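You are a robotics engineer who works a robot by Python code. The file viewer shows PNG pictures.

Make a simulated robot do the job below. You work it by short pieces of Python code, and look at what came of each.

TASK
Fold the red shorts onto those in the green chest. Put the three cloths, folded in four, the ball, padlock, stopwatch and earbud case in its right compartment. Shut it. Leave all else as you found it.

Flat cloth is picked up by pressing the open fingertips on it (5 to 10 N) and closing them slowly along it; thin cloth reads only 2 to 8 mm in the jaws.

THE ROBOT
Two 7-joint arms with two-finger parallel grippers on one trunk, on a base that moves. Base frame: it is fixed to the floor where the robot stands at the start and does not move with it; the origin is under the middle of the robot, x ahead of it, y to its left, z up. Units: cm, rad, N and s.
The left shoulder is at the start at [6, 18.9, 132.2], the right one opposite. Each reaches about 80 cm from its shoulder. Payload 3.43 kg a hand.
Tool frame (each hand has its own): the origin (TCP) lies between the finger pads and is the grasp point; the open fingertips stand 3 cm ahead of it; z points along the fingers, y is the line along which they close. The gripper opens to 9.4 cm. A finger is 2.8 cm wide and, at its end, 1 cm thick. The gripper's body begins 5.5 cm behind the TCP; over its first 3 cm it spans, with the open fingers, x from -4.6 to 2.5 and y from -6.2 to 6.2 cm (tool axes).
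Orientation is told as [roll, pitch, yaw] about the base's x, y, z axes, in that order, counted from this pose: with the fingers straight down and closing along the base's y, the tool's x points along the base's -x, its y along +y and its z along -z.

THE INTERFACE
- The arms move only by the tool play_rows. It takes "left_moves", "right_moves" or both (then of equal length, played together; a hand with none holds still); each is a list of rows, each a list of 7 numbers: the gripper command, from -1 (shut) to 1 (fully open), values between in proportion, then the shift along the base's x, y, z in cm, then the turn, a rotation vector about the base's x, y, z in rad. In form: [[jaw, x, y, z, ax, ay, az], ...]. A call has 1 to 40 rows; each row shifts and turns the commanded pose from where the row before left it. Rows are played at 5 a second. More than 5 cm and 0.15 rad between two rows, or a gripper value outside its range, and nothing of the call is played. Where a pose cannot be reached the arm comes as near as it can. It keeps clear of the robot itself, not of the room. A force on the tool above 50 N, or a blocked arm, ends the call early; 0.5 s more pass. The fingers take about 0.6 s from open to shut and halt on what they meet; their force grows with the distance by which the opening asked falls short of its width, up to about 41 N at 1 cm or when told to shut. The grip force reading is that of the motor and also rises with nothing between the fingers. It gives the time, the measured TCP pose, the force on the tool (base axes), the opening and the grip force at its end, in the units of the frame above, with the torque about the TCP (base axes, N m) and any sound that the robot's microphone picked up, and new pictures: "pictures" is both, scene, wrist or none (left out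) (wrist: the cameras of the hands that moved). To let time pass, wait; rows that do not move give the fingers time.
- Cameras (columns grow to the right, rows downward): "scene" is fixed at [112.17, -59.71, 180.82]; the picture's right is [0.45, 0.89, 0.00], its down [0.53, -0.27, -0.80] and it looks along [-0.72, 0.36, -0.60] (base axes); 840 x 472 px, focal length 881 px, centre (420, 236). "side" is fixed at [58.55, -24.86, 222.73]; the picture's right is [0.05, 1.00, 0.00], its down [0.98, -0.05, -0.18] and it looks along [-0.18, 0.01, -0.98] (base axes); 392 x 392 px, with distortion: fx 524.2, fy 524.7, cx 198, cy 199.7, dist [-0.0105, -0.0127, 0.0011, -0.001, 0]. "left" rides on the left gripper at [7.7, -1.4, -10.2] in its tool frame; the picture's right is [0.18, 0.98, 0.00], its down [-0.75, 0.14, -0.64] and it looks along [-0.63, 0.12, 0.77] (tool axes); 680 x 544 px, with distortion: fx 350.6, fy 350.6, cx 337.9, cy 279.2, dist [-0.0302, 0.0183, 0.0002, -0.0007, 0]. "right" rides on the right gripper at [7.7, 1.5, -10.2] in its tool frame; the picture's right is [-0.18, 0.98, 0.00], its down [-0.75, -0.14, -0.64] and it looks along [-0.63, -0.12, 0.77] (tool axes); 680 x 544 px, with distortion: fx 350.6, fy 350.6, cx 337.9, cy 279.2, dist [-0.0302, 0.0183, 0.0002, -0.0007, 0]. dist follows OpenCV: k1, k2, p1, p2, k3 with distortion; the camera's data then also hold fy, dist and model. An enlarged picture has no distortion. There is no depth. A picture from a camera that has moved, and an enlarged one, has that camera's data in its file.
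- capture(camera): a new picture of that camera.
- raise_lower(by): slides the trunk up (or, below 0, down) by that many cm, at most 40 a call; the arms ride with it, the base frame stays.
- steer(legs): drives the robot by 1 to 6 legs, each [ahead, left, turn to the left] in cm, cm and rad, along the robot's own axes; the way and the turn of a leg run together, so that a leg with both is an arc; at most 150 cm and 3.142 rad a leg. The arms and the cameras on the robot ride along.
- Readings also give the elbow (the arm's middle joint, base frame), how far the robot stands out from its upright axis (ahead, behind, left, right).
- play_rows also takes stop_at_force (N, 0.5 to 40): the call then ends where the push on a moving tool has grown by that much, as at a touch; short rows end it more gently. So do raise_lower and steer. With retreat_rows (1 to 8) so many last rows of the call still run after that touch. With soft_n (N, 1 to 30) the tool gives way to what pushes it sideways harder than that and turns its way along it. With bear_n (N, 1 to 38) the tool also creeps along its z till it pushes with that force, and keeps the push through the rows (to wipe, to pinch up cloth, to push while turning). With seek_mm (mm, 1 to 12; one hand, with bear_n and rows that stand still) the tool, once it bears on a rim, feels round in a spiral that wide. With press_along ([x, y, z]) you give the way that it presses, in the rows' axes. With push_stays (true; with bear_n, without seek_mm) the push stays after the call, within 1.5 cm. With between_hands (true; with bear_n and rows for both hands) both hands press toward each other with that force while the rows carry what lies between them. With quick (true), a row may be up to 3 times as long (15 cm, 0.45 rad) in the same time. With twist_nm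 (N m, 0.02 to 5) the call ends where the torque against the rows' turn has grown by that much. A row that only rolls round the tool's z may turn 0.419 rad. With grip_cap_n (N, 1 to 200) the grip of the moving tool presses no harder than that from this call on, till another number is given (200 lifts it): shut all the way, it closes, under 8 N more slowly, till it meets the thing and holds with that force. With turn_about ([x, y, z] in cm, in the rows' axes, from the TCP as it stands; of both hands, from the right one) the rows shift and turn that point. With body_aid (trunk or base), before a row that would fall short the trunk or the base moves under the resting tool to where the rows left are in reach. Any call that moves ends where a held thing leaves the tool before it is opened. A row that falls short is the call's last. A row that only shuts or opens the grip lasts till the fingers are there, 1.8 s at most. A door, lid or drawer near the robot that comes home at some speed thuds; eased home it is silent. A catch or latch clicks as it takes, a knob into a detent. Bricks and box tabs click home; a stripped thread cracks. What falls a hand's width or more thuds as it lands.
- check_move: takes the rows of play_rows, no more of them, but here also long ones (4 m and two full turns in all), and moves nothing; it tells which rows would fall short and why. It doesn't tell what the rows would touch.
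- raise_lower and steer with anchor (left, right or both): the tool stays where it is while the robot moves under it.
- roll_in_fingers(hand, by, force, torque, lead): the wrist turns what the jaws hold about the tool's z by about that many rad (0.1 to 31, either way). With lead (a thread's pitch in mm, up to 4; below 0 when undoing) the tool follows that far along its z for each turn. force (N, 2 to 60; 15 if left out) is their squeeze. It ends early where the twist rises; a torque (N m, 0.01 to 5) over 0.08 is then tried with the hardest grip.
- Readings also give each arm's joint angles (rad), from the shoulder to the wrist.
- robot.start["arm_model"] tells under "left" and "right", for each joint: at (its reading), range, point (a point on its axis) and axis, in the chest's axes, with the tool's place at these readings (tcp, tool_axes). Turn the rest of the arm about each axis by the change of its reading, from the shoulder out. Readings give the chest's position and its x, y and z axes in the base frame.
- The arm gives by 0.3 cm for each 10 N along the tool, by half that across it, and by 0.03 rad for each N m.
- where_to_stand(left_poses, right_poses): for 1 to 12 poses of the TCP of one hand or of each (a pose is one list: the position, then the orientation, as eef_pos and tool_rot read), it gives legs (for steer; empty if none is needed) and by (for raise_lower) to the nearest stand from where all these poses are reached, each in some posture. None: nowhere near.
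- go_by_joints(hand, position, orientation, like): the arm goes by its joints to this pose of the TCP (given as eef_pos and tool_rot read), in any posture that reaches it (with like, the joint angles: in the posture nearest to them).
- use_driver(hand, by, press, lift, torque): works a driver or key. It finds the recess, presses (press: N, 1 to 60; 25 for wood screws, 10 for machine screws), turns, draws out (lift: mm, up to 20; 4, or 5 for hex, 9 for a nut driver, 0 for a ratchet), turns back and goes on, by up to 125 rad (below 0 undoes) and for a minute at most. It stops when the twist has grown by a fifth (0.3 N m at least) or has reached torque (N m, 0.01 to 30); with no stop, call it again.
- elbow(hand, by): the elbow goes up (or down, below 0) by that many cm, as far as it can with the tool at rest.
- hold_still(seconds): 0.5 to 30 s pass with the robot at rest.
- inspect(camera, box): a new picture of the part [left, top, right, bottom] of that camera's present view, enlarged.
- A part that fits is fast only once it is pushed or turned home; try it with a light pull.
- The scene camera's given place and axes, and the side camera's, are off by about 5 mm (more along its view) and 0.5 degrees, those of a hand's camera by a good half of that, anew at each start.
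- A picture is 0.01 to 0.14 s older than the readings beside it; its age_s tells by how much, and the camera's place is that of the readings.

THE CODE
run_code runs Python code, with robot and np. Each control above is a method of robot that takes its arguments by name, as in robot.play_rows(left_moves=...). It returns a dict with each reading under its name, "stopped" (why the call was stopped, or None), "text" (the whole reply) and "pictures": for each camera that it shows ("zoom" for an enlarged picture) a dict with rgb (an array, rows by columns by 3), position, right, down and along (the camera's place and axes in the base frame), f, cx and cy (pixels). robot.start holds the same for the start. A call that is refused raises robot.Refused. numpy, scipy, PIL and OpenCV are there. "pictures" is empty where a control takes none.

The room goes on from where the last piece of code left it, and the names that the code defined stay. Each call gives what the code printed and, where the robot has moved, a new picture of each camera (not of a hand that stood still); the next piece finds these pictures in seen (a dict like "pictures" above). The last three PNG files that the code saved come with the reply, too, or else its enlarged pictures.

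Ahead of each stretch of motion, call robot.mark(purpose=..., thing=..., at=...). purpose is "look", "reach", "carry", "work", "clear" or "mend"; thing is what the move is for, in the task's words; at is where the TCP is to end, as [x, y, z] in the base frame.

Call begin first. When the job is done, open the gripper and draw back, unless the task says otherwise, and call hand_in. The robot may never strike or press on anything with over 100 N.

Request:
begin()

```text
The code runs in /workdir/runs/start0.
t: 0.0
left_eef_pos: [28.41, -1.0, 129.02]
left_tool_rot: [-0.002, 0.004, 0.01]
left_wrist_force: [0.0, 0.0, 0.0]
left_moment: [0.0, 0.0, 0.0]
left_width: 9.39
left_grip_force: 0.0
left_joint angles: [-0.723, 0.089, 0.01, 2.135, 0.003, 0.908, 0.73]
left_elbow: [10.8, 14.61, 163.49]
right_eef_pos: [25.67, -32.25, 124.38]
right_tool_rot: [0.007, 0.007, -0.005]
right_wrist_force: [0.0, 0.0, 0.0]
right_moment: [0.0, 0.0, 0.0]
right_width: 9.39
right_grip_force: 0.0
right_joint angles: [0.597, -0.115, 0.248, 2.304, 0.002, 0.714, -0.593]
right_elbow: [9.01, -21.0, 163.3]
trunk travel left (down, up): [-89.4, 9.6]
robot x, y, heading: [-0.16, -0.17, -0.001]
stands out: [34.0, 23.0, 28.0, 39.0]
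chest position: [0.06, -0.11, 132.17]
chest axes: [[1.0, 0.0, -0.0004], [0.0, 1.0, 0.0007], [0.0004, -0.0007, 1.0]]
at 0 s; pictures: scene, right, left, side
```

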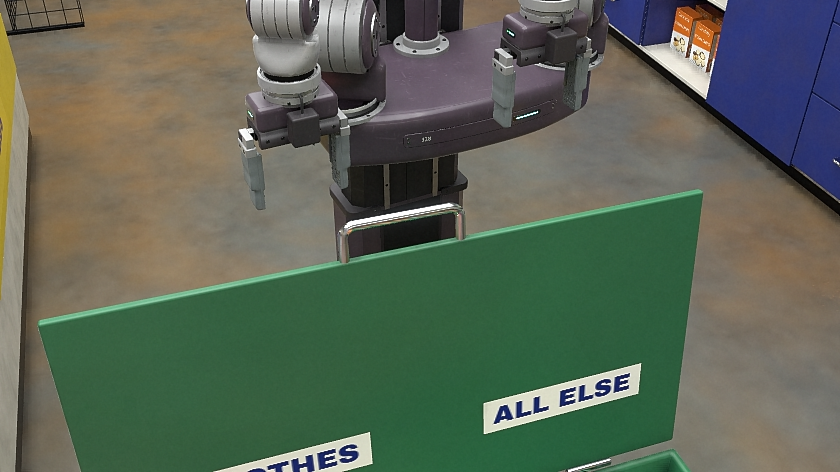

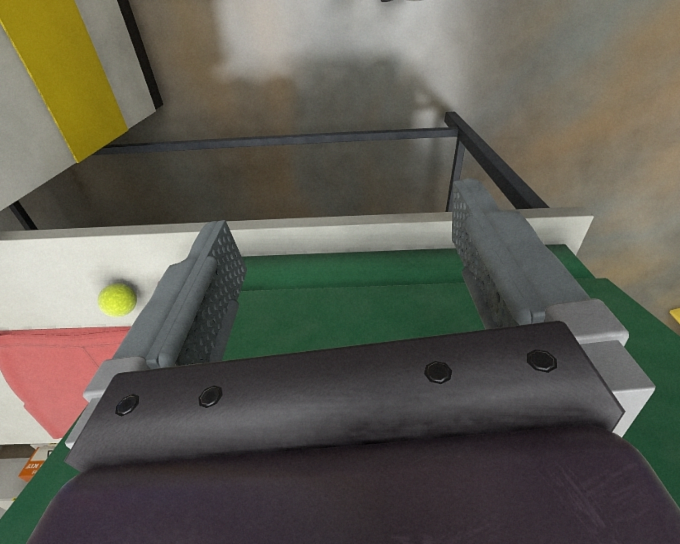

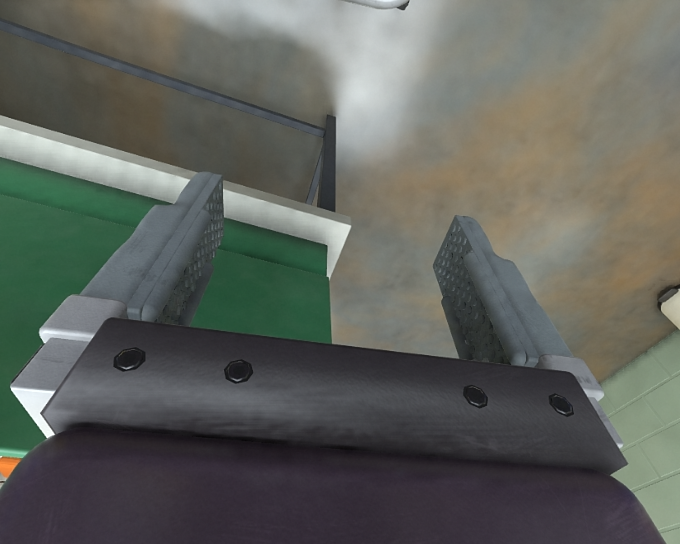

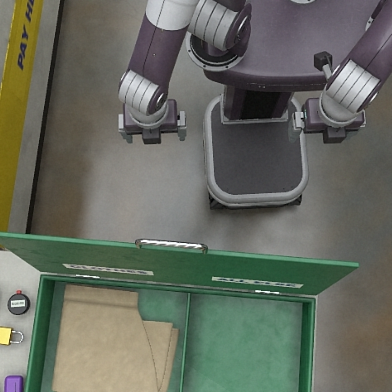

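```python
import numpy as np, cv2, json
from PIL import Image
print(robot.start.keys())
for k,v in robot.start.items():
    if k not in('pictures','text'): print(k, v)
for c,p in robot.start['pictures'].items():
    print(c,{k:(v if k!='rgb' else v.shape) for k,v in p.items()})
r=robot.inspect(camera='side',box=[0,196,196,392])
r=robot.inspect(camera='side',box=[0,0,392,392])
```

```text
dict_keys(['stopped', 'text', 't', 'left_eef_pos', 'left_tool_rot', 'left_wrist_force', 'left_moment', 'left_width', 'left_grip_force', 'left_joint angles', 'left_elbow', 'right_eef_pos', 'right_tool_rot', 'right_wrist_force', 'right_moment', 'right_width', 'right_grip_force', 'right_joint angles', 'right_elbow', 'trunk travel left (down, up)', 'robot x, y, heading', 'stands out', 'chest position', 'chest axes', 'pictures', 'arm_model'])
stopped None
t 0.0
left_eef_pos [28.41, -1.0, 129.02]
left_tool_rot [-0.002, 0.004, 0.01]
left_wrist_force [0.0, 0.0, 0.0]
left_moment [0.0, 0.0, 0.0]
left_width 9.39
left_grip_force 0.0
left_joint angles [-0.723, 0.089, 0.01, 2.135, 0.003, 0.908, 0.73]
left_elbow [10.8, 14.61, 163.49]
right_eef_pos [25.67, -32.25, 124.38]
right_tool_rot [0.007, 0.007, -0.005]
right_wrist_force [0.0, 0.0, 0.0]
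right_moment [0.0, 0.0, 0.0]
right_width 9.39
right_grip_force 0.0
right_joint angles [0.597, -0.115, 0.248, 2.304, 0.002, 0.714, -0.593]
right_elbow [9.01, -21.0, 163.3]
trunk travel left (down, up) [-89.4, 9.6]
robot x, y, heading [-0.16, -0.17, -0.001]
stands out [34.0, 23.0, 28.0, 39.0]
chest position [0.06, -0.11, 132.17]
chest axes [[1.0, 0.0, -0.0004], [0.0, 1.0, 0.0007], [0.0004, -0.0007, 1.0]]
arm_model {'left': {'at': [-0.72257, 0.08831, 0.01012, 2.13524, 0.00384, 0.90844, 0.7299], 'range': [[-2.25147, 2.25147], [-0.31416, 2.70526], [-0.45379, 1.65806], [0.03491, 2.56563], [-2.86234, 2.86234], [-2.00713, 0.95993], [-3.00197, 3.00197]], 'point': [[5.95, 18.97, -9.97], [5.94, 18.98, 0.03], [6.99, 18.06, 15.84], [10.74, 14.76, 31.31], [17.46, 8.84, 28.72], [28.34, -0.76, 17.41], [28.33, -0.78, 10.41]], 'axis': [[-0.0004, 0.0007, 1.0], [0.6613, 0.7501, -0.0003], [0.6613, 0.7501, -0.0003], [0.6613, 0.7501, -0.0003], [-0.5915, 0.5217, 0.6148], [0.6595, 0.7517, -0.0033], [0.0019, 0.0027, 1.0]], 'slides': [False, False, False, False, False, False, False], 'tcp': [28.3, -0.81, -3.09], 'tool_axes': [[-1.0, -0.0097, 0.0019], [-0.0097, 0.9999, -0.0027], [-0.0019, -0.0027, -1.0]]}, 'right': {'at': [0.5969, -0.11589, 0.24714, 2.30418, 0.00192, 0.71471, -0.59341], 'range': [[-2.25147, 2.25147], [-0.31416, 2.70526], [-0.45379, 1.65806], [0.03491, 2.56563], [-2.86234, 2.86234], [-2.00713, 0.95993], [-3.00197, 3.00197]], 'point': [[5.95, -18.8, -9.94], [5.94, -18.79, 0.06], [4.42, -17.74, 15.82], [8.98, -20.83, 31.11], [15.8, -25.48, 26.78], [25.68, -32.19, 12.8], [25.64, -32.16, 5.8]], 'axis': [[0.0004, -0.0007, -1.0], [0.5621, 0.8271, -0.0004], [0.5621, 0.8271, -0.0004], [0.5621, 0.8271, -0.0004], [0.537, -0.3652, -0.7605], [0.5633, 0.8262, 0.0009], [-0.0059, 0.0052, -1.0]], 'slides':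 [False, False, False, False, False, False, False], 'tcp': [25.56, -32.09, -7.7], 'tool_axes': [[-1.0, 0.005, 0.006], [0.005, 1.0, 0.0052], [-0.0059, 0.0052, -1.0]]}}
scene {'position': array([112.17, -59.71, 180.82]), 'right': array([0.4486, 0.8937, 0.    ]), 'down': array([ 0.5319, -0.267 , -0.8036]), 'along': array([-0.7182,  0.3605, -0.5951]), 'f': 880.8, 'cx': 420.0, 'cy': 236.0, 'age_s': 0.085, 'rgb': (472, 840, 3)}
right {'position': array([ 18.01, -30.92, 134.55]), 'right': array([0.1885, 0.9821, 0.0062]), 'down': array([ 0.7567, -0.1493,  0.6364]), 'along': array([ 0.6259, -0.1152, -0.7714]), 'f': 350.6, 'cx': 337.9, 'cy': 279.2, 'fy': 350.6, 'dist': array([-0.0302,  0.0183,  0.0002, -0.0007,  0.    ]), 'model': 'radial', 'age_s': 0.042, 'rgb': (544, 680, 3)}
left {'position': array([ 20.83,  -2.54, 139.24]), 'right': array([-1.939e-01,  9.810e-01,  3.000e-04]), 'down': array([0.7536, 0.1488, 0.6403]), 'along': array([ 0.6281,  0.1245, -0.7681]), 'f': 350.6, 'cx': 337.9, 'cy': 279.2, 'fy': 350.6, 'dist': array([-0.0302,  0.0183,  0.0002, -0.0007,  0.    ]), 'model': 'radial', 'age_s': 0.036, 'rgb': (544, 680, 3)}
side {'position': array([ 58.55, -24.86, 222.73]), 'right': array([0.047 , 0.9989, 0.    ]), 'down': array([ 0.9826, -0.0462, -0.1801]), 'along': array([-0.1799,  0.0085, -0.9836]), 'f': 524.2, 'cx': 198.0, 'cy': 199.7, 'fy': 524.7, 'dist': array([-0.0105, -0.0127,  0.0011, -0.001 ,  0.    ]), 'model': 'radial', 'age_s': 0.06, 'rgb': (392, 392, 3)}
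at 0 s; pictures: 002_zoom.png, 003_zoom.png
```

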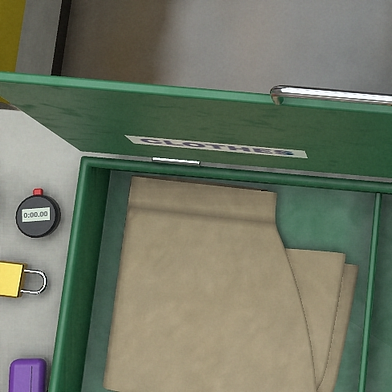

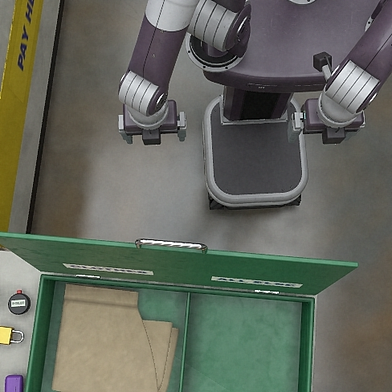

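```python
r1=robot.inspect(camera='right',box=[0,200,260,544])
r2=robot.inspect(camera='right',box=[0,0,340,272])
r3=robot.inspect(camera='left',box=[340,200,680,544])
for r in (r1,r2,r3):
    p=r['pictures']['zoom'];print({k:(v if k!='rgb' else v.shape) for k,v in p.items()})
```

```text
{'position': array([ 18.01, -30.92, 134.55]), 'right': array([0.1885, 0.9821, 0.0062]), 'down': array([ 0.7567, -0.1493,  0.6364]), 'along': array([ 0.6259, -0.1152, -0.7714]), 'f': 549.5, 'cx': 555.3, 'cy': 125.5, 'age_s': 0.042, 'rgb': (545, 680, 3)}
{'position': array([ 18.01, -30.92, 134.55]), 'right': array([0.1885, 0.9821, 0.0062]), 'down': array([ 0.7567, -0.1493,  0.6364]), 'along': array([ 0.6259, -0.1152, -0.7714]), 'f': 693.9, 'cx': 675.4, 'cy': 559.4, 'age_s': 0.042, 'rgb': (545, 680, 3)}
{'position': array([ 20.83,  -2.54, 139.24]), 'right': array([-1.939e-01,  9.810e-01,  3.000e-04]), 'down': array([0.7536, 0.1488, 0.6403]), 'along': array([ 0.6281,  0.1245, -0.7681]), 'f': 548.6, 'cx': 125.5, 'cy': 125.6, 'age_s': 0.036, 'rgb': (545, 680, 3)}
at 0 s; pictures: 004_zoom.png, 005_zoom.png, 006_zoom.png
```

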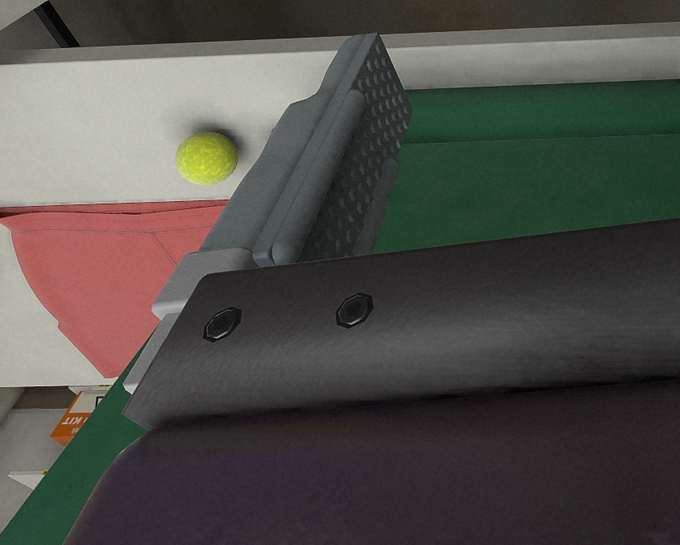

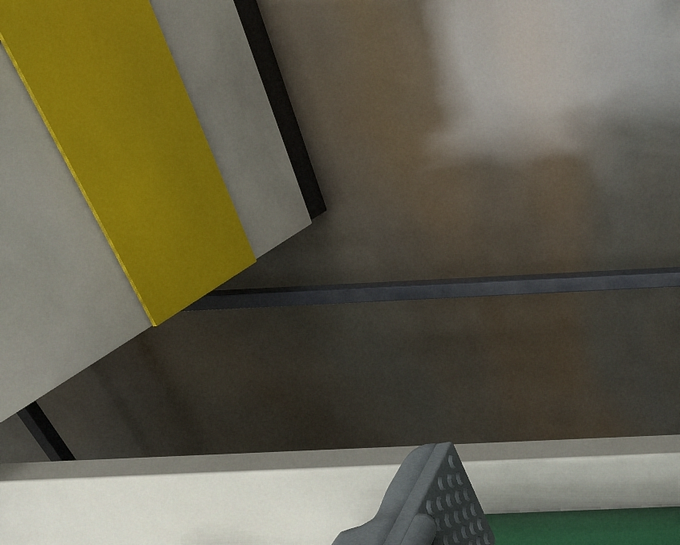

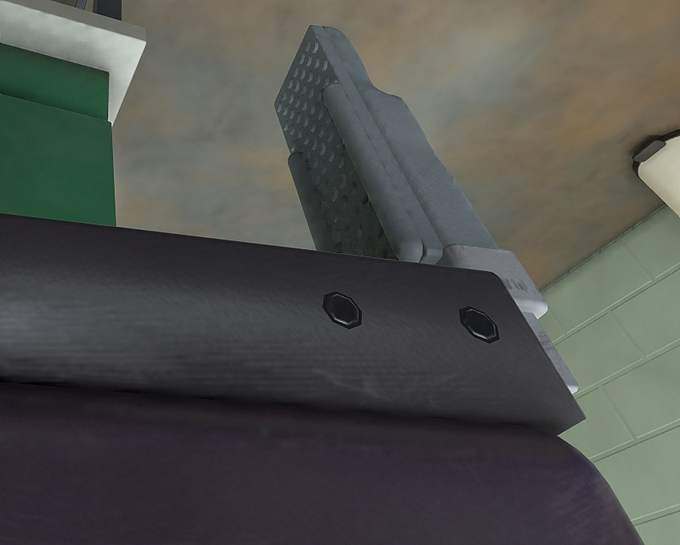

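```python
def ray(p,u,v):
    f=p['f'];fy=p.get('fy',f)
    if 'dist' in p and p['dist'] is not None:
        K=np.array([[f,0,p['cx']],[0,fy,p['cy']],[0,0,1.]])
        x,y=cv2.undistortPoints(np.array([[[u,v]]],float),K,np.array(p['dist'],float))[0,0]
    else:
        x,y=(u-p['cx'])/f,(v-p['cy'])/fy
    d=x*np.array(p['right'])+y*np.array(p['down'])+np.array(p['along'])
    return np.array(p['position'],float),d/np.linalg.norm(d)
def onz(p,u,v,z):
    o,d=ray(p,u,v);return o+d*(z-o[2])/d[2]
def tri(*obs):
    A=np.zeros((3,3));b=np.zeros(3);rs=[]
    for p,u,v in obs:
        o,d=ray(p,u,v);M=np.eye(3)-np.outer(d,d);A+=M;b+=M@o;rs.append((o,d))
    X=np.linalg.solve(A,b)
    return X,[round(float(np.linalg.norm(np.cross(X-o,d))),2) for o,d in rs]
def proj(p,X):
    X=np.atleast_2d(np.array(X,float))-np.array(p['position'])
    c=np.stack([X@np.array(p['right']),X@np.array(p['down']),X@np.array(p['along'])],1)
    f=p['f'];fy=p.get('fy',f)
    K=np.array([[f,0,p['cx']],[0,fy,p['cy']],[0,0,1.]])
    d=np.array(p['dist'],float) if 'dist' in p else np.zeros(5)
    uv,_=cv2.projectPoints(c,np.zeros(3),np.zeros(3),K,d)
    return uv[:,0,:]
np.set_printoptions(precision=2,suppress=True,linewidth=160)
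S=robot.start['pictures']
print('table corner',tri((S['left'],351,222),(S['right'],592,221)))
print('table corner b',tri((S['left'],352,217),(S['right'],593,216)))
print('leg foot',tri((S['left'],331,116),(S['right'],451,114)))
print('lid top L',tri((S['side'],359,264),(S['scene'],702,191)))
print('hinge L',tri((S['side'],267,292),(S['scene'],589,465)))
print('handle a',tri((S['side'],206,251),(S['scene'],462,238)))
print('handle b',tri((S['side'],138,245),(S['scene'],344,261)))
print('lid bot L',tri((S['side'],316,295),(S['scene'],673,440)))
for c in S: Image.fromarray(S[c]['rgb']).save(f's0_{c}.png')
im=Image.fromarray(S['side']['rgb']).resize((1176,1176),Image.LANCZOS);im.save('a.png')
im=Image.fromarray(S['left']['rgb']).resize((1360,1088),Image.LANCZOS);im.save('b.png')
im=Image.fromarray(S['right']['rgb']).resize((1360,1088),Image.LANCZOS);im.save('c.png')
```

```text
table corner (array([54.08,  6.06, 83.2 ]), [1.15, 1.15])
table corner b (array([53.08,  6.  , 83.17]), [1.19, 1.19])
leg foot (array([55.87,  1.69,  8.1 ]), [0.77, 0.77])
lid top L (array([ 54.12,   4.37, 127.27]), [0.27, 0.27])
hinge L (array([58.13, -8.36, 92.37]), [0.54, 0.54])
handle a (array([ 50.41, -23.43, 127.6 ]), [0.47, 0.47])
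handle b (array([ 48.8 , -35.69, 127.81]), [0.44, 0.44])
lid bot L (array([59.47,  3.74, 92.12]), [0.44, 0.44])
at 0 s; pictures: a.png, b.png, c.png
```

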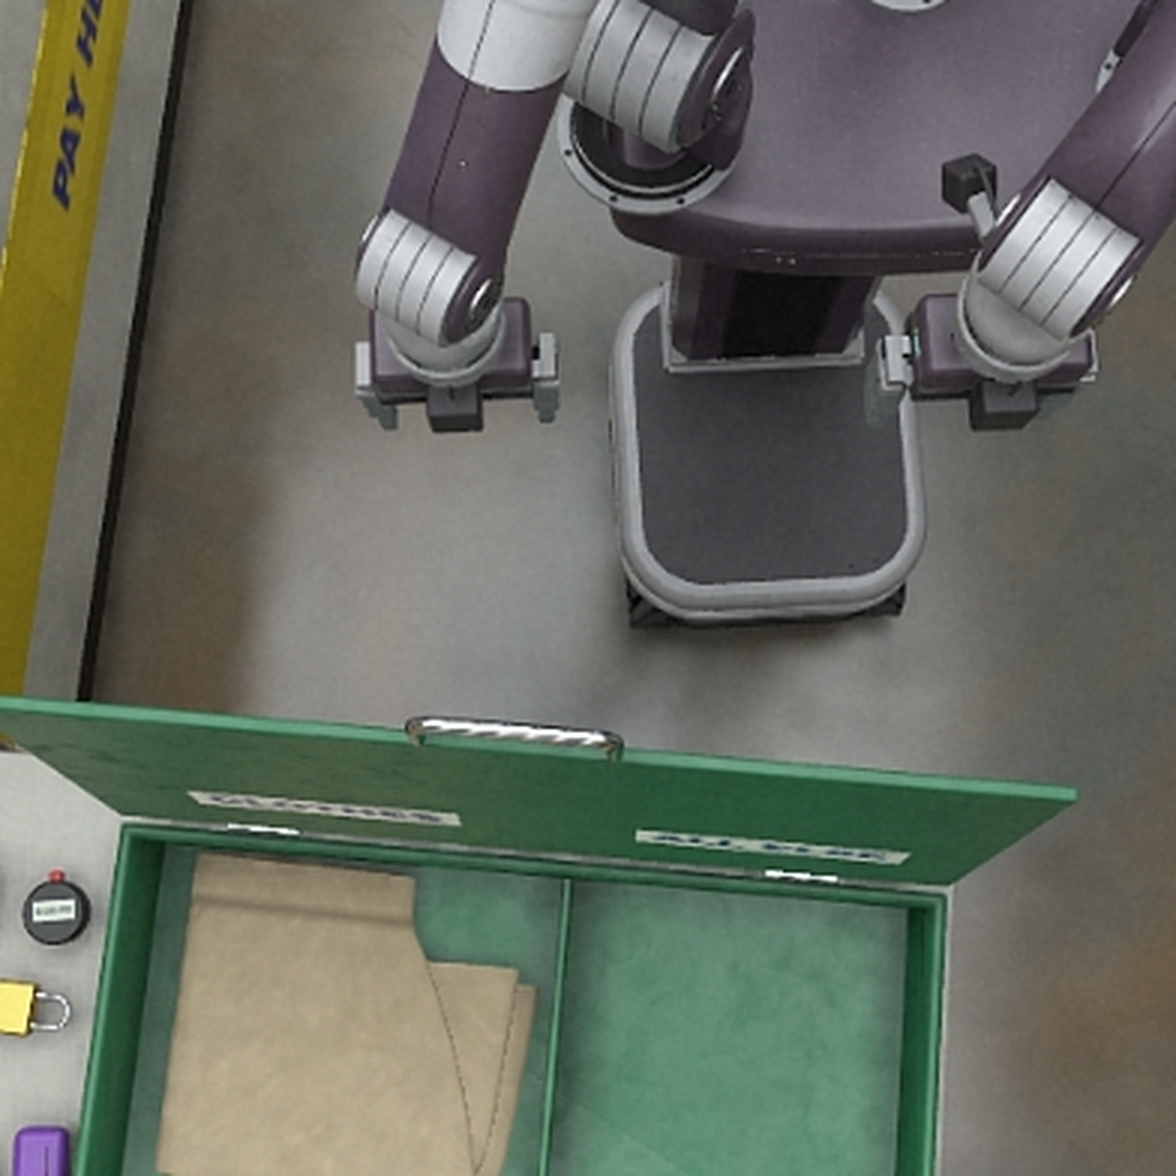

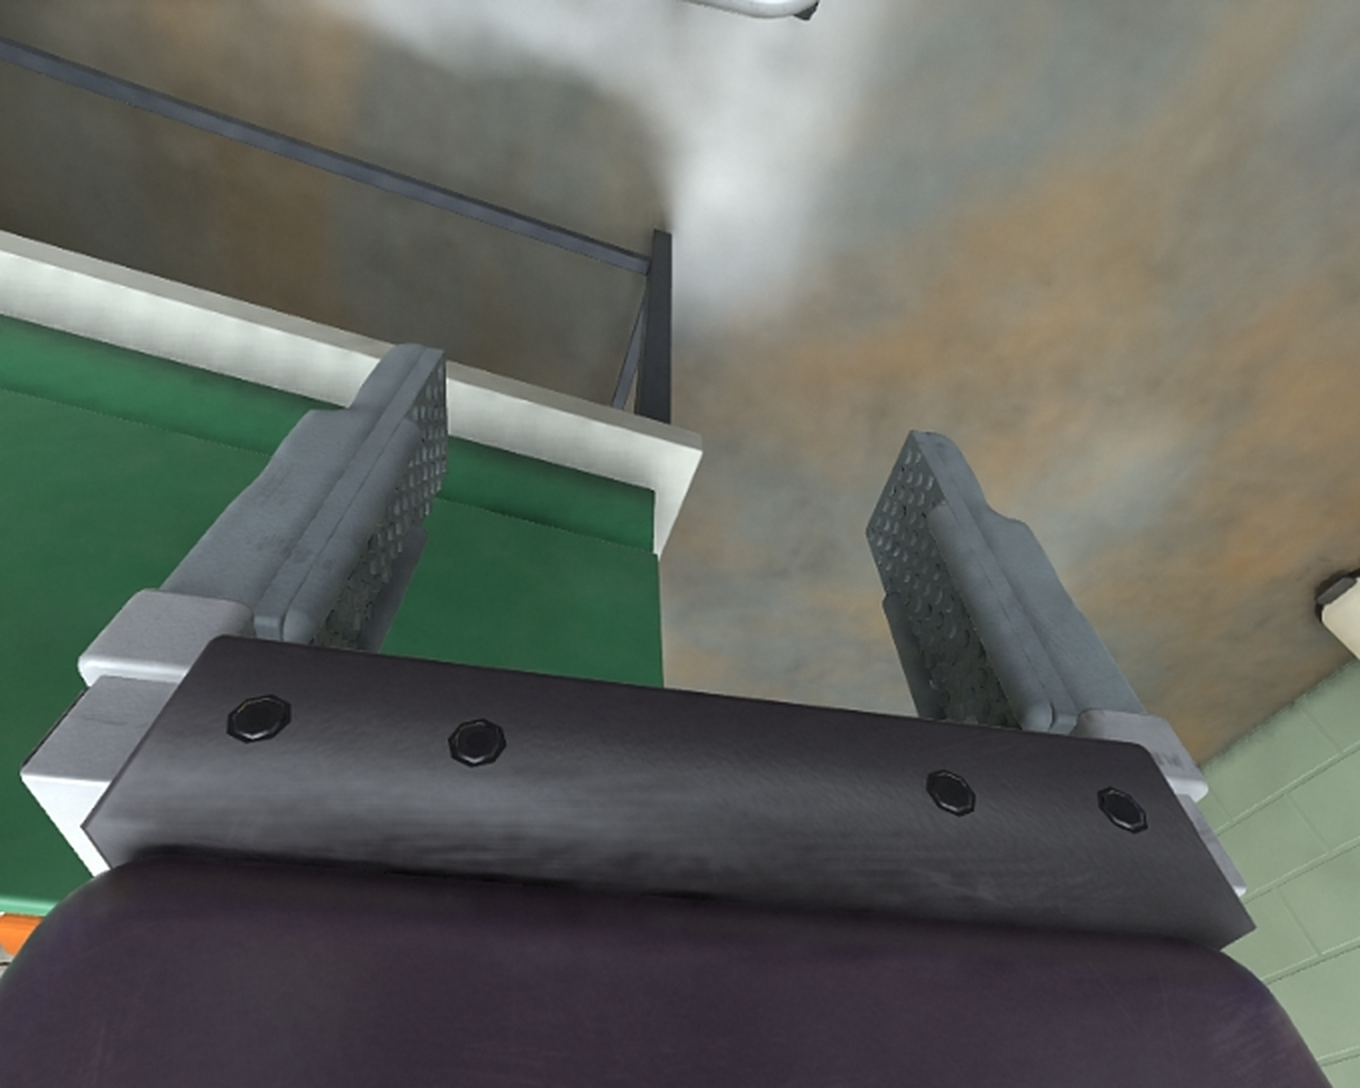

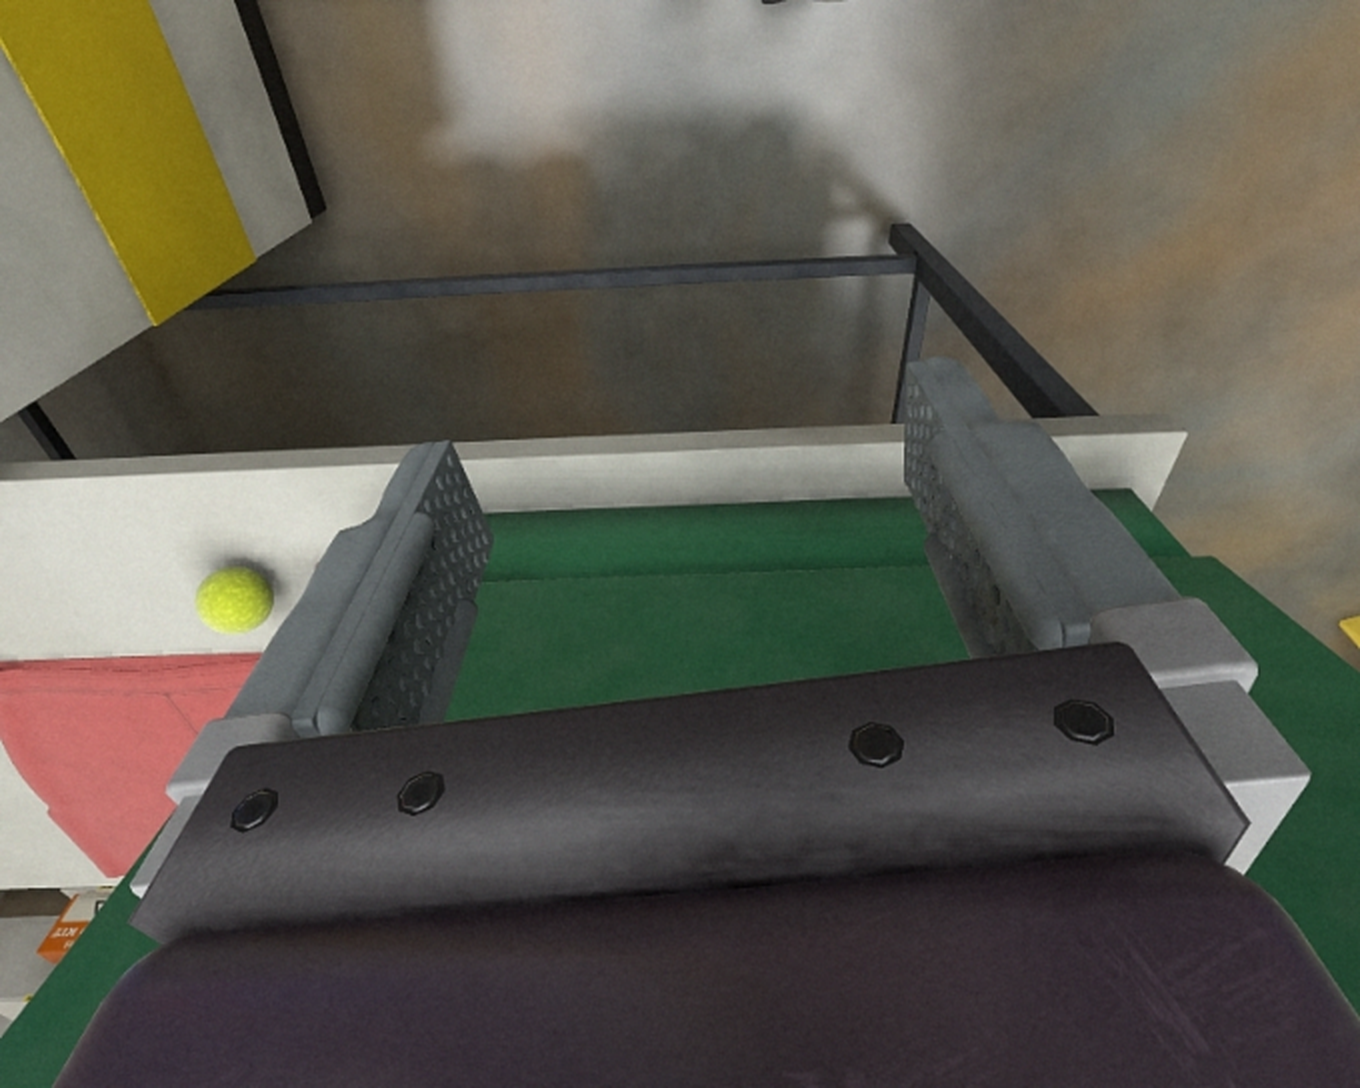

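```python
R_,L_=S['right'],S['left']
for z in (80,83):
  print('z',z)
  for n,(p,u,v) in {'near edge r':(R_,0,239),'near edge r2':(R_,300,224),'corner':(R_,593,216),'cornerL':(L_,351,226),'nearL':(L_,0,125),'far edge':(R_,0,444),'far2':(R_,60,444),'ball':(R_,117,300),'short1':(R_,0,331),'short2':(R_,130,327),'short3':(R_,55,438),'endL':(L_,330,278),'endR':(R_,577,255)}.items():
    print(n,onz(p,u,v,z))
print('floor')
for n,(p,u,v) in {'leg':(L_,331,116),'legR':(R_,451,113),'counter':(R_,162,105),'counter2':(R_,130,0),'wall1':(L_,600,381),'wall2':(L_,678,333),'thing':(L_,660,300),'yellow':(R_,672,313),'shelf':(R_,0,459),'shelf2':(R_,30,456),'blue1':(S['scene'],610,35),'blue2':(S['scene'],838,215),'basket':(S['scene'],85,25),'ctr':(S['scene'],28,130),'ctr2':(S['scene'],20,470)}.items():
    print(n,onz(p,u,v,0))
r=robot.inspect(camera='right',box=[0,420,110,520])
r=robot.inspect(camera='right',box=[600,260,680,340])
r=robot.inspect(camera='left',box=[0,420,110,520])
```

```text
z 80
near edge r [ 40.73 -98.46  80.  ]
near edge r2 [ 48.42 -43.3   80.  ]
corner [56.72  8.37 80.  ]
cornerL [55.5   6.95 80.  ]
nearL [ 47.94 -52.91  80.  ]
far edge [ 109.89 -161.63   80.  ]
far2 [ 114.05 -142.87   80.  ]
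ball [ 58.8  -86.25  80.  ]
short1 [  62.39 -118.32   80.  ]
short2 [ 66.97 -88.23  80.  ]
short3 [ 110.07 -141.61   80.  ]
endL [69.27  5.3  80.  ]
endR [65.27  7.59 80.  ]
z 83
near edge r [ 39.48 -94.75  83.  ]
near edge r2 [ 46.74 -42.62  83.  ]
corner [54.59  6.21 83.  ]
cornerL [53.74  6.47 83.  ]
nearL [ 46.57 -50.36  83.  ]
far edge [ 104.84 -154.44   83.  ]
far2 [ 108.77 -136.72   83.  ]
ball [ 56.56 -83.21  83.  ]
short1 [  59.95 -113.51   83.  ]
short2 [ 64.28 -85.07  83.  ]
short3 [ 105.01 -135.52   83.  ]
endL [66.82  4.9  83.  ]
endR [62.67  5.47 83.  ]
floor
leg [57.21  2.09  0.  ]
legR [58.78  3.67  0.  ]
counter [ 36.52 -97.04   0.  ]
counter2 [  7.91 -91.86   0.  ]
wall1 [189.65 216.47   0.  ]
wall2 [136.33 229.27   0.  ]
thing [114.86 197.48   0.  ]
yellow [186.72 125.87   0.  ]
shelf [ 268.19 -374.67    0.  ]
shelf2 [ 268.83 -346.42    0.  ]
blue1 [-214.06  210.04    0.  ]
blue2 [-50.46 188.63   0.  ]
basket [-344.26  -21.73    0.  ]
ctr [-244.06  -61.56    0.  ]
ctr2 [-62.39 -85.72  -0.  ]
at 0 s; pictures: 007_zoom.png, 008_zoom.png, 009_zoom.png
```

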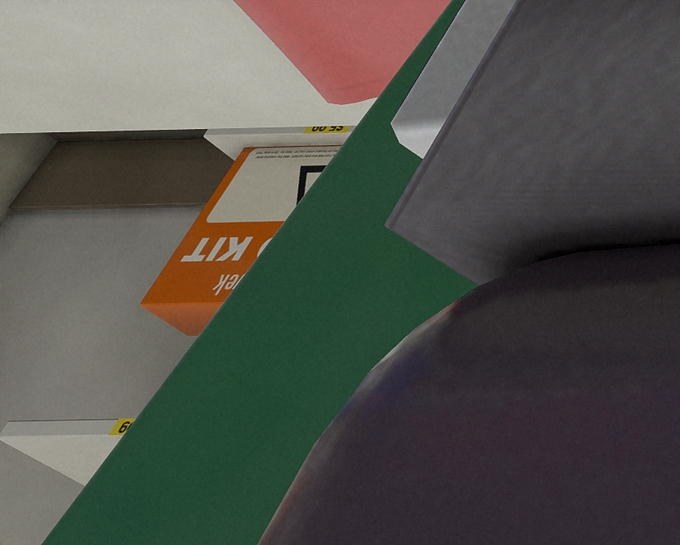

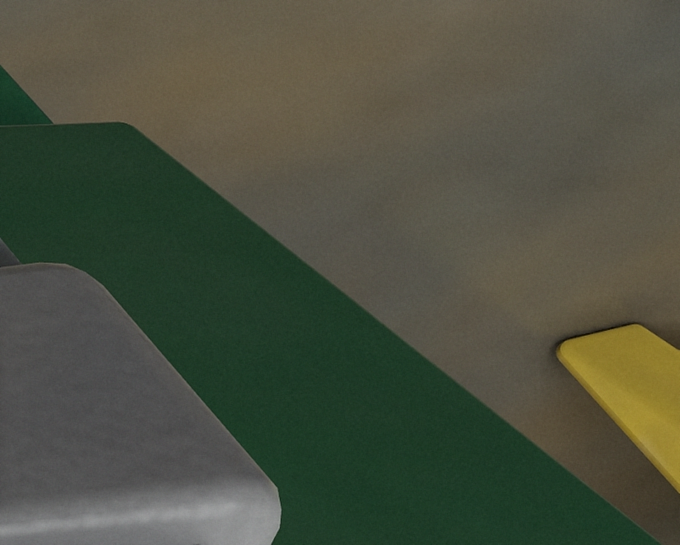

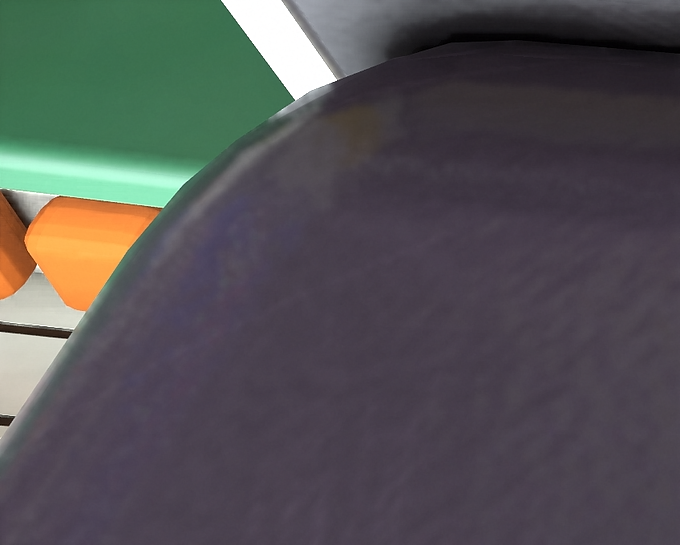

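```python
robot.mark(purpose='reach',thing='red shorts',at=[132,30,124])
r=robot.steer(legs=[[15,62,0],[75,0,0],[40,15,-0.6]])
print(r['text'])
for c,p in r['pictures'].items(): print(c,{k:(v if k!='rgb' else v.shape) for k,v in p.items()})
```

```text
t: 10.0
left_eef_pos: [153.06, 48.06, 128.99]
left_tool_rot: [0.0, 0.005, -0.604]
left_wrist_force: [0.0, 0.4, -0.3]
left_moment: [-0.06, 0.0, -0.01]
left_width: 9.39
left_grip_force: 0.0
left_joint angles: [-0.723, 0.089, 0.01, 2.135, 0.003, 0.909, 0.73]
left_elbow: [147.5, 70.98, 163.5]
right_eef_pos: [132.8, 24.05, 124.36]
right_tool_rot: [0.007, 0.009, -0.618]
right_wrist_force: [0.3, 0.1, -0.1]
right_moment: [-0.02, 0.03, 0.0]
right_width: 9.39
right_grip_force: 0.0
right_joint angles: [0.597, -0.115, 0.246, 2.302, 0.002, 0.717, -0.593]
right_elbow: [125.6, 42.89, 163.3]
trunk travel left (down, up): [-89.4, 9.6]
robot x, y, heading: [130.49, 65.28, -0.614]
stands out: [34.0, 25.0, 28.0, 38.0]
chest position: [130.36, 65.13, 132.17]
chest axes: [[0.8178, -0.5755, -0.0014], [0.5755, 0.8178, 0.0005], [0.0008, -0.0012, 1.0]]
scene {'position': array([112.17, -59.71, 180.82]), 'right': array([0.45, 0.89, 0.  ]), 'down': array([ 0.53, -0.27, -0.8 ]), 'along': array([-0.72,  0.36, -0.6 ]), 'f': 880.8, 'cx': 420.0, 'cy': 236.0, 'age_s': 0.087, 'rgb': (472, 840, 3)}
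at 10 s; pictures: scene, right, left, side
```

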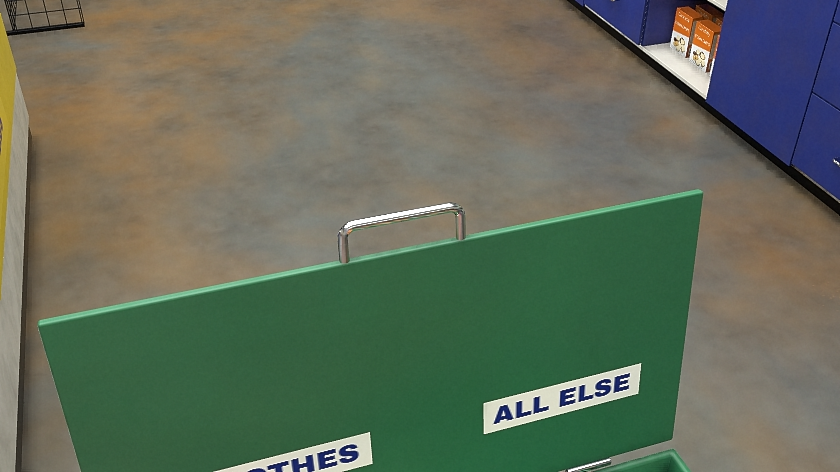

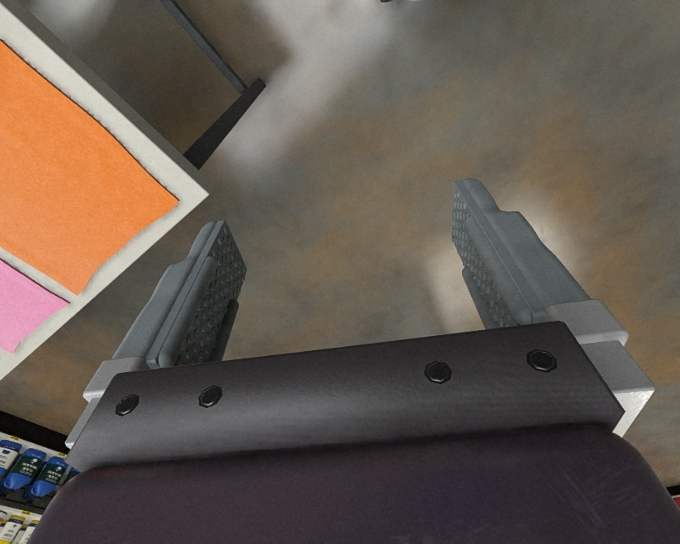

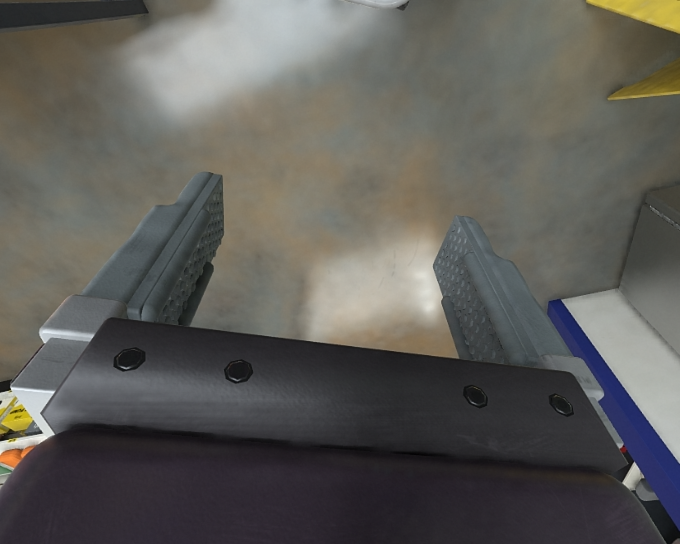

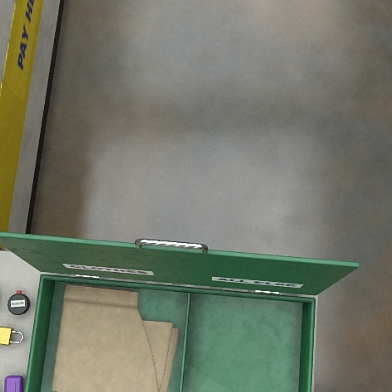

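```python
P1={k:v for k,v in seen.items()}
R1,L1=P1['right'],P1['left']
for z in (80,83):
  print('z',z)
  for n,(p,u,v) in {'corner':(R1,208,195),'end edge':(R1,0,8),'front edge':(R1,0,381),'orange c':(R1,179,201),'orange c2':(R1,80,295),'orange e':(R1,0,39),'pink':(R1,70,303)}.items():
    print(n,onz(p,u,v,z))
for n,(p,u,v) in {'leg':(R1,262,80),'legL':(L1,147,10),'shelf':(R1,0,411),'shelf2':(R1,60,438),'far':(R1,672,488),'sign':(L1,590,3),'sign2':(L1,610,98),'blue':(L1,553,300),'blue2':(L1,620,288),'grey':(L1,645,195),'shelfL':(L1,5,381)}.items():
    print(n,onz(p,u,v,0))
print(tri((R1,262,80),(L1,147,10)))
```

```text
z 80
corner [130.17  -4.36  80.  ]
end edge [98.87 -0.08 80.  ]
front edge [118.25 -89.39  80.  ]
orange c [127.16  -8.75  80.  ]
orange c2 [122.58 -42.92  80.  ]
orange e [99.57 -3.68 80.  ]
pink [121.84 -46.8   80.  ]
z 83
corner [130.02  -2.5   83.  ]
end edge [100.44   1.55  83.  ]
front edge [118.75 -82.85  83.  ]
orange c [127.17  -6.65  83.  ]
orange c2 [122.84 -38.94  83.  ]
orange e [101.09  -1.85  83.  ]
pink [122.15 -42.61  83.  ]
leg [125.17  -4.07   0.  ]
legL [125.64  -5.71   0.  ]
shelf [ 114.2  -305.47    0.  ]
shelf2 [ 158.44 -319.72    0.  ]
far [637.03 -12.4    0.  ]
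sign [180.83 122.8    0.  ]
sign2 [213.59 130.15   0.  ]
blue [313.36 106.39   0.  ]
blue2 [318.74 139.94   0.  ]
grey [262.61 146.19   0.  ]
shelfL [ 241.69 -241.31    0.  ]
(array([125.77,  -3.42,   4.45]), [0.69, 0.69])
at 10 s; pictures: none, as the robot has not moved
```

```python
sd,sc=S['side'],S['scene']
print('128 label',tri((sd,262,87),(sc,426,139)))
print('led',tri((sd,305,86),(sc,527,115)))
for z in (0,20,25,30,35): print(z,'base front',onz(sd,256,205,z),'col front R',onz(sd,222,123,z),'col front L',onz(sd,287,120,z),'baseR',onz(sd,204,160,z),'baseL',onz(sd,309,160,z))
for x in (10,12,14,16):
    for n,(u,v) in {'plate bottom':(426,160),'plate top':(426,122)}.items():
        o,d=ray(sc,u,v);print(n,o+d*(x-o[0])/d[0])
for n,(u,v) in {'collar R':(345,210),'collar L':(467,180),'col R':(350,170),'col L':(455,155)}.items():
    o,d=ray(sc,u,v)
    print(n,[o+d*(x-o[0])/d[0] for x in (-5,0,5)])
Image.fromarray(sc['rgb'][0:280,220:640]).resize((1260,840),Image.LANCZOS).save('a.png')
```

```text
128 label (array([ 15.22,  -9.56, 117.15]), [0.48, 0.48])
led (array([ 18.54,   1.39, 120.36]), [2.62, 2.62])
0 base front [21.3   1.95  0.  ] col front R [-16.26 -10.66   0.  ] col front L [-16.32  18.32   0.  ] baseR [  0.29 -19.48   0.  ] baseL [ 2.42 26.54  0.  ]
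20 base front [24.65 -0.46 20.  ] col front R [ -9.54 -11.93  20.  ] col front L [-9.59 14.45 20.  ] baseR [  5.52 -19.96  20.  ] baseL [ 7.46 21.92 20.  ]
25 base front [25.49 -1.06 25.  ] col front R [ -7.86 -12.25  25.  ] col front L [-7.91 13.48 25.  ] baseR [  6.83 -20.08  25.  ] baseL [ 8.72 20.77 25.  ]
30 base front [26.32 -1.66 30.  ] col front R [ -6.18 -12.57  30.  ] col front L [-6.23 12.51 30.  ] baseR [  8.13 -20.2   30.  ] baseL [ 9.98 19.61 30.  ]
35 base front [27.16 -2.26 35.  ] col front R [ -4.5  -12.89  35.  ] col front L [-4.55 11.54 35.  ] baseR [  9.44 -20.32  35.  ] baseL [11.24 18.46 35.  ]
plate bottom [ 10.    -7.4  110.24]
plate top [ 10.    -7.43 116.82]
plate bottom [ 12.    -8.43 111.62]
plate top [ 12.    -8.46 118.07]
plate bottom [ 14.    -9.45 113.  ]
plate top [ 14.    -9.48 119.33]
plate bottom [ 16.   -10.47 114.38]
plate top [ 16.   -10.5  120.58]
collar R [array([ -5.  , -15.35,  94.11]), array([  0.  , -17.25,  97.81]), array([  5.  , -19.14, 101.51])]
collar L [array([-5.  ,  8.71, 93.27]), array([ 0.  ,  5.79, 97.01]), array([  5.  ,   2.87, 100.74])]
col R [array([ -5.  , -14.02, 101.86]), array([  0.  , -15.97, 105.23]), array([  5.  , -17.92, 108.6 ])]
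col L [array([-5.  ,  6.06, 99.32]), array([  0.  ,   3.25, 102.8 ]), array([  5.  ,   0.44, 106.27])]
at 10 s; pictures: a.png
```

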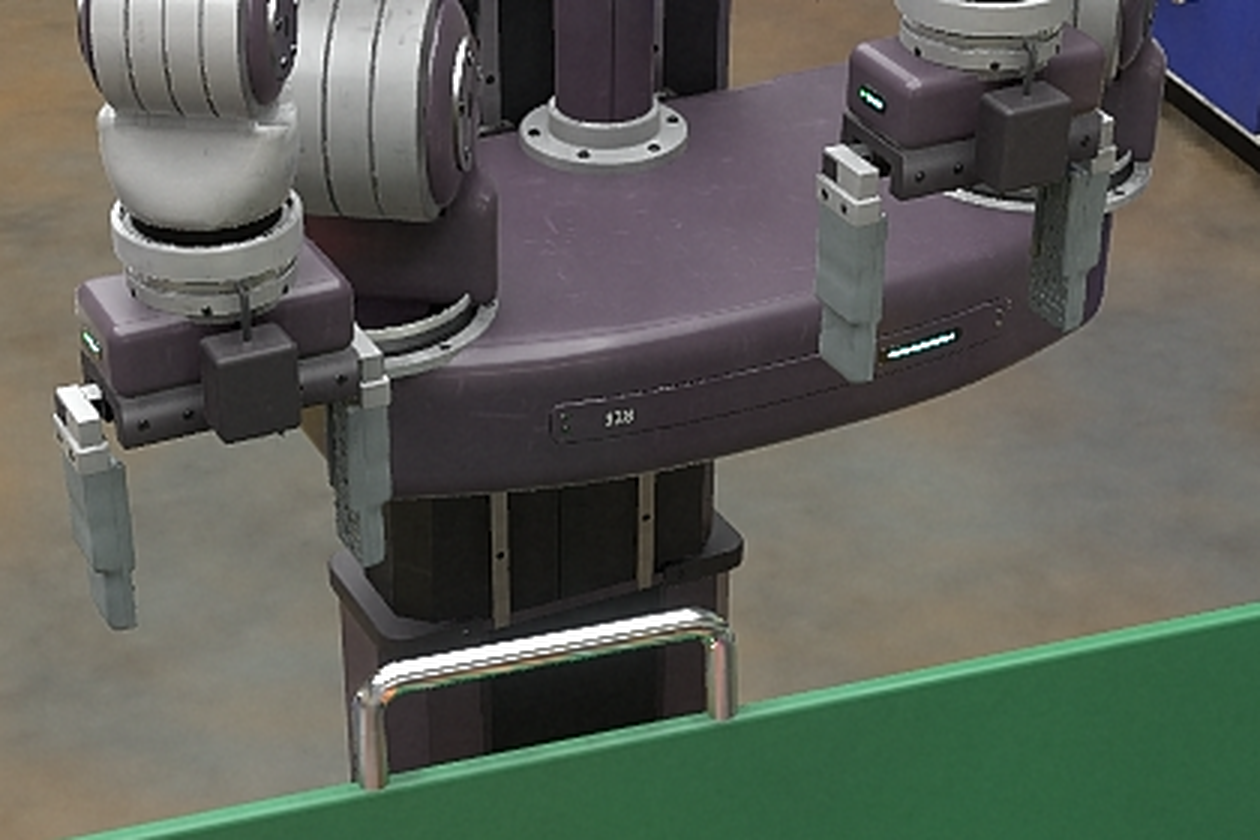

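```python
ST={'r':r}
def pose_of(r): return np.array(r['robot x, y, heading'],float)
def legs_to(cur,wps):
    legs=[];cur=np.array(cur,float)
    for w in wps:
        w=np.array(w,float);c,s=np.cos(cur[2]),np.sin(cur[2])
        d=np.array([[c,s],[-s,c]])@(w[:2]-cur[:2]);t=(w[2]-cur[2]+np.pi)%(2*np.pi)-np.pi
        if abs(t)>1e-4:
            A,B=np.sin(t)/t,(1-np.cos(t))/t
            d=np.linalg.solve(np.array([[A,-B],[B,A]]),d)
        legs.append([round(float(d[0]),2),round(float(d[1]),2),round(float(t),4)]);cur=w
    return legs
TH=np.pi-0.138
O=np.array([130.,-3.,0]);
def setT(th,o):
    global TH,O,RT
    TH=th;O=np.array(o,float);RT=np.array([[np.cos(TH),-np.sin(TH),0],[np.sin(TH),np.cos(TH),0],[0,0,1.]])
setT(TH,O)
def W(p): 
    p=np.array(p,float);return O+p@RT.T
def T(p): 
    p=np.array(p,float);return (p-O)@RT
tg=W([-22,52,0])
legs=legs_to(pose_of(r),[[178,10,-1.9],[tg[0]+16,tg[1]+8,-3.0],[tg[0],tg[1],TH]])
print(legs,tg)
robot.mark(purpose='reach',thing='red shorts',at=list(W([6,53,129])))
r=robot.steer(legs=legs);print(r['text'])
```

```text
[[72.11, 30.16, -1.286], [54.02, 36.6, -1.1], [16.07, 8.0, -0.2796]] [144.64 -57.53   0.  ]
t: 19.3
left_eef_pos: [117.25, -54.23, 129.01]
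left_tool_rot: [0.0, 0.003, 3.04]
left_wrist_force: [-0.1, -0.4, -0.3]
left_moment: [0.06, -0.01, 0.0]
left_width: 9.39
left_grip_force: 0.0
left_joint angles: [-0.723, 0.089, 0.01, 2.135, 0.003, 0.909, 0.73]
left_elbow: [132.98, -71.71, 163.49]
right_eef_pos: [123.44, -23.45, 124.4]
right_tool_rot: [0.007, 0.007, 3.024]
right_wrist_force: [-0.2, -0.5, -0.1]
right_moment: [0.07, -0.03, 0.01]
right_width: 9.39
right_grip_force: 0.2
right_joint angles: [0.597, -0.115, 0.246, 2.302, 0.002, 0.717, -0.593]
right_elbow: [138.71, -36.47, 163.31]
trunk travel left (down, up): [-89.4, 9.6]
robot x, y, heading: [145.31, -58.12, 3.032]
stands out: [34.0, 25.0, 28.0, 38.0]
chest position: [145.33, -58.28, 132.17]
chest axes: [[-0.9938, 0.1113, -0.0007], [-0.1113, -0.9938, 0.0005], [-0.0006, 0.0006, 1.0]]
cut short: leg 1, 2
at 19 s; pictures: scene, right, left, side
```

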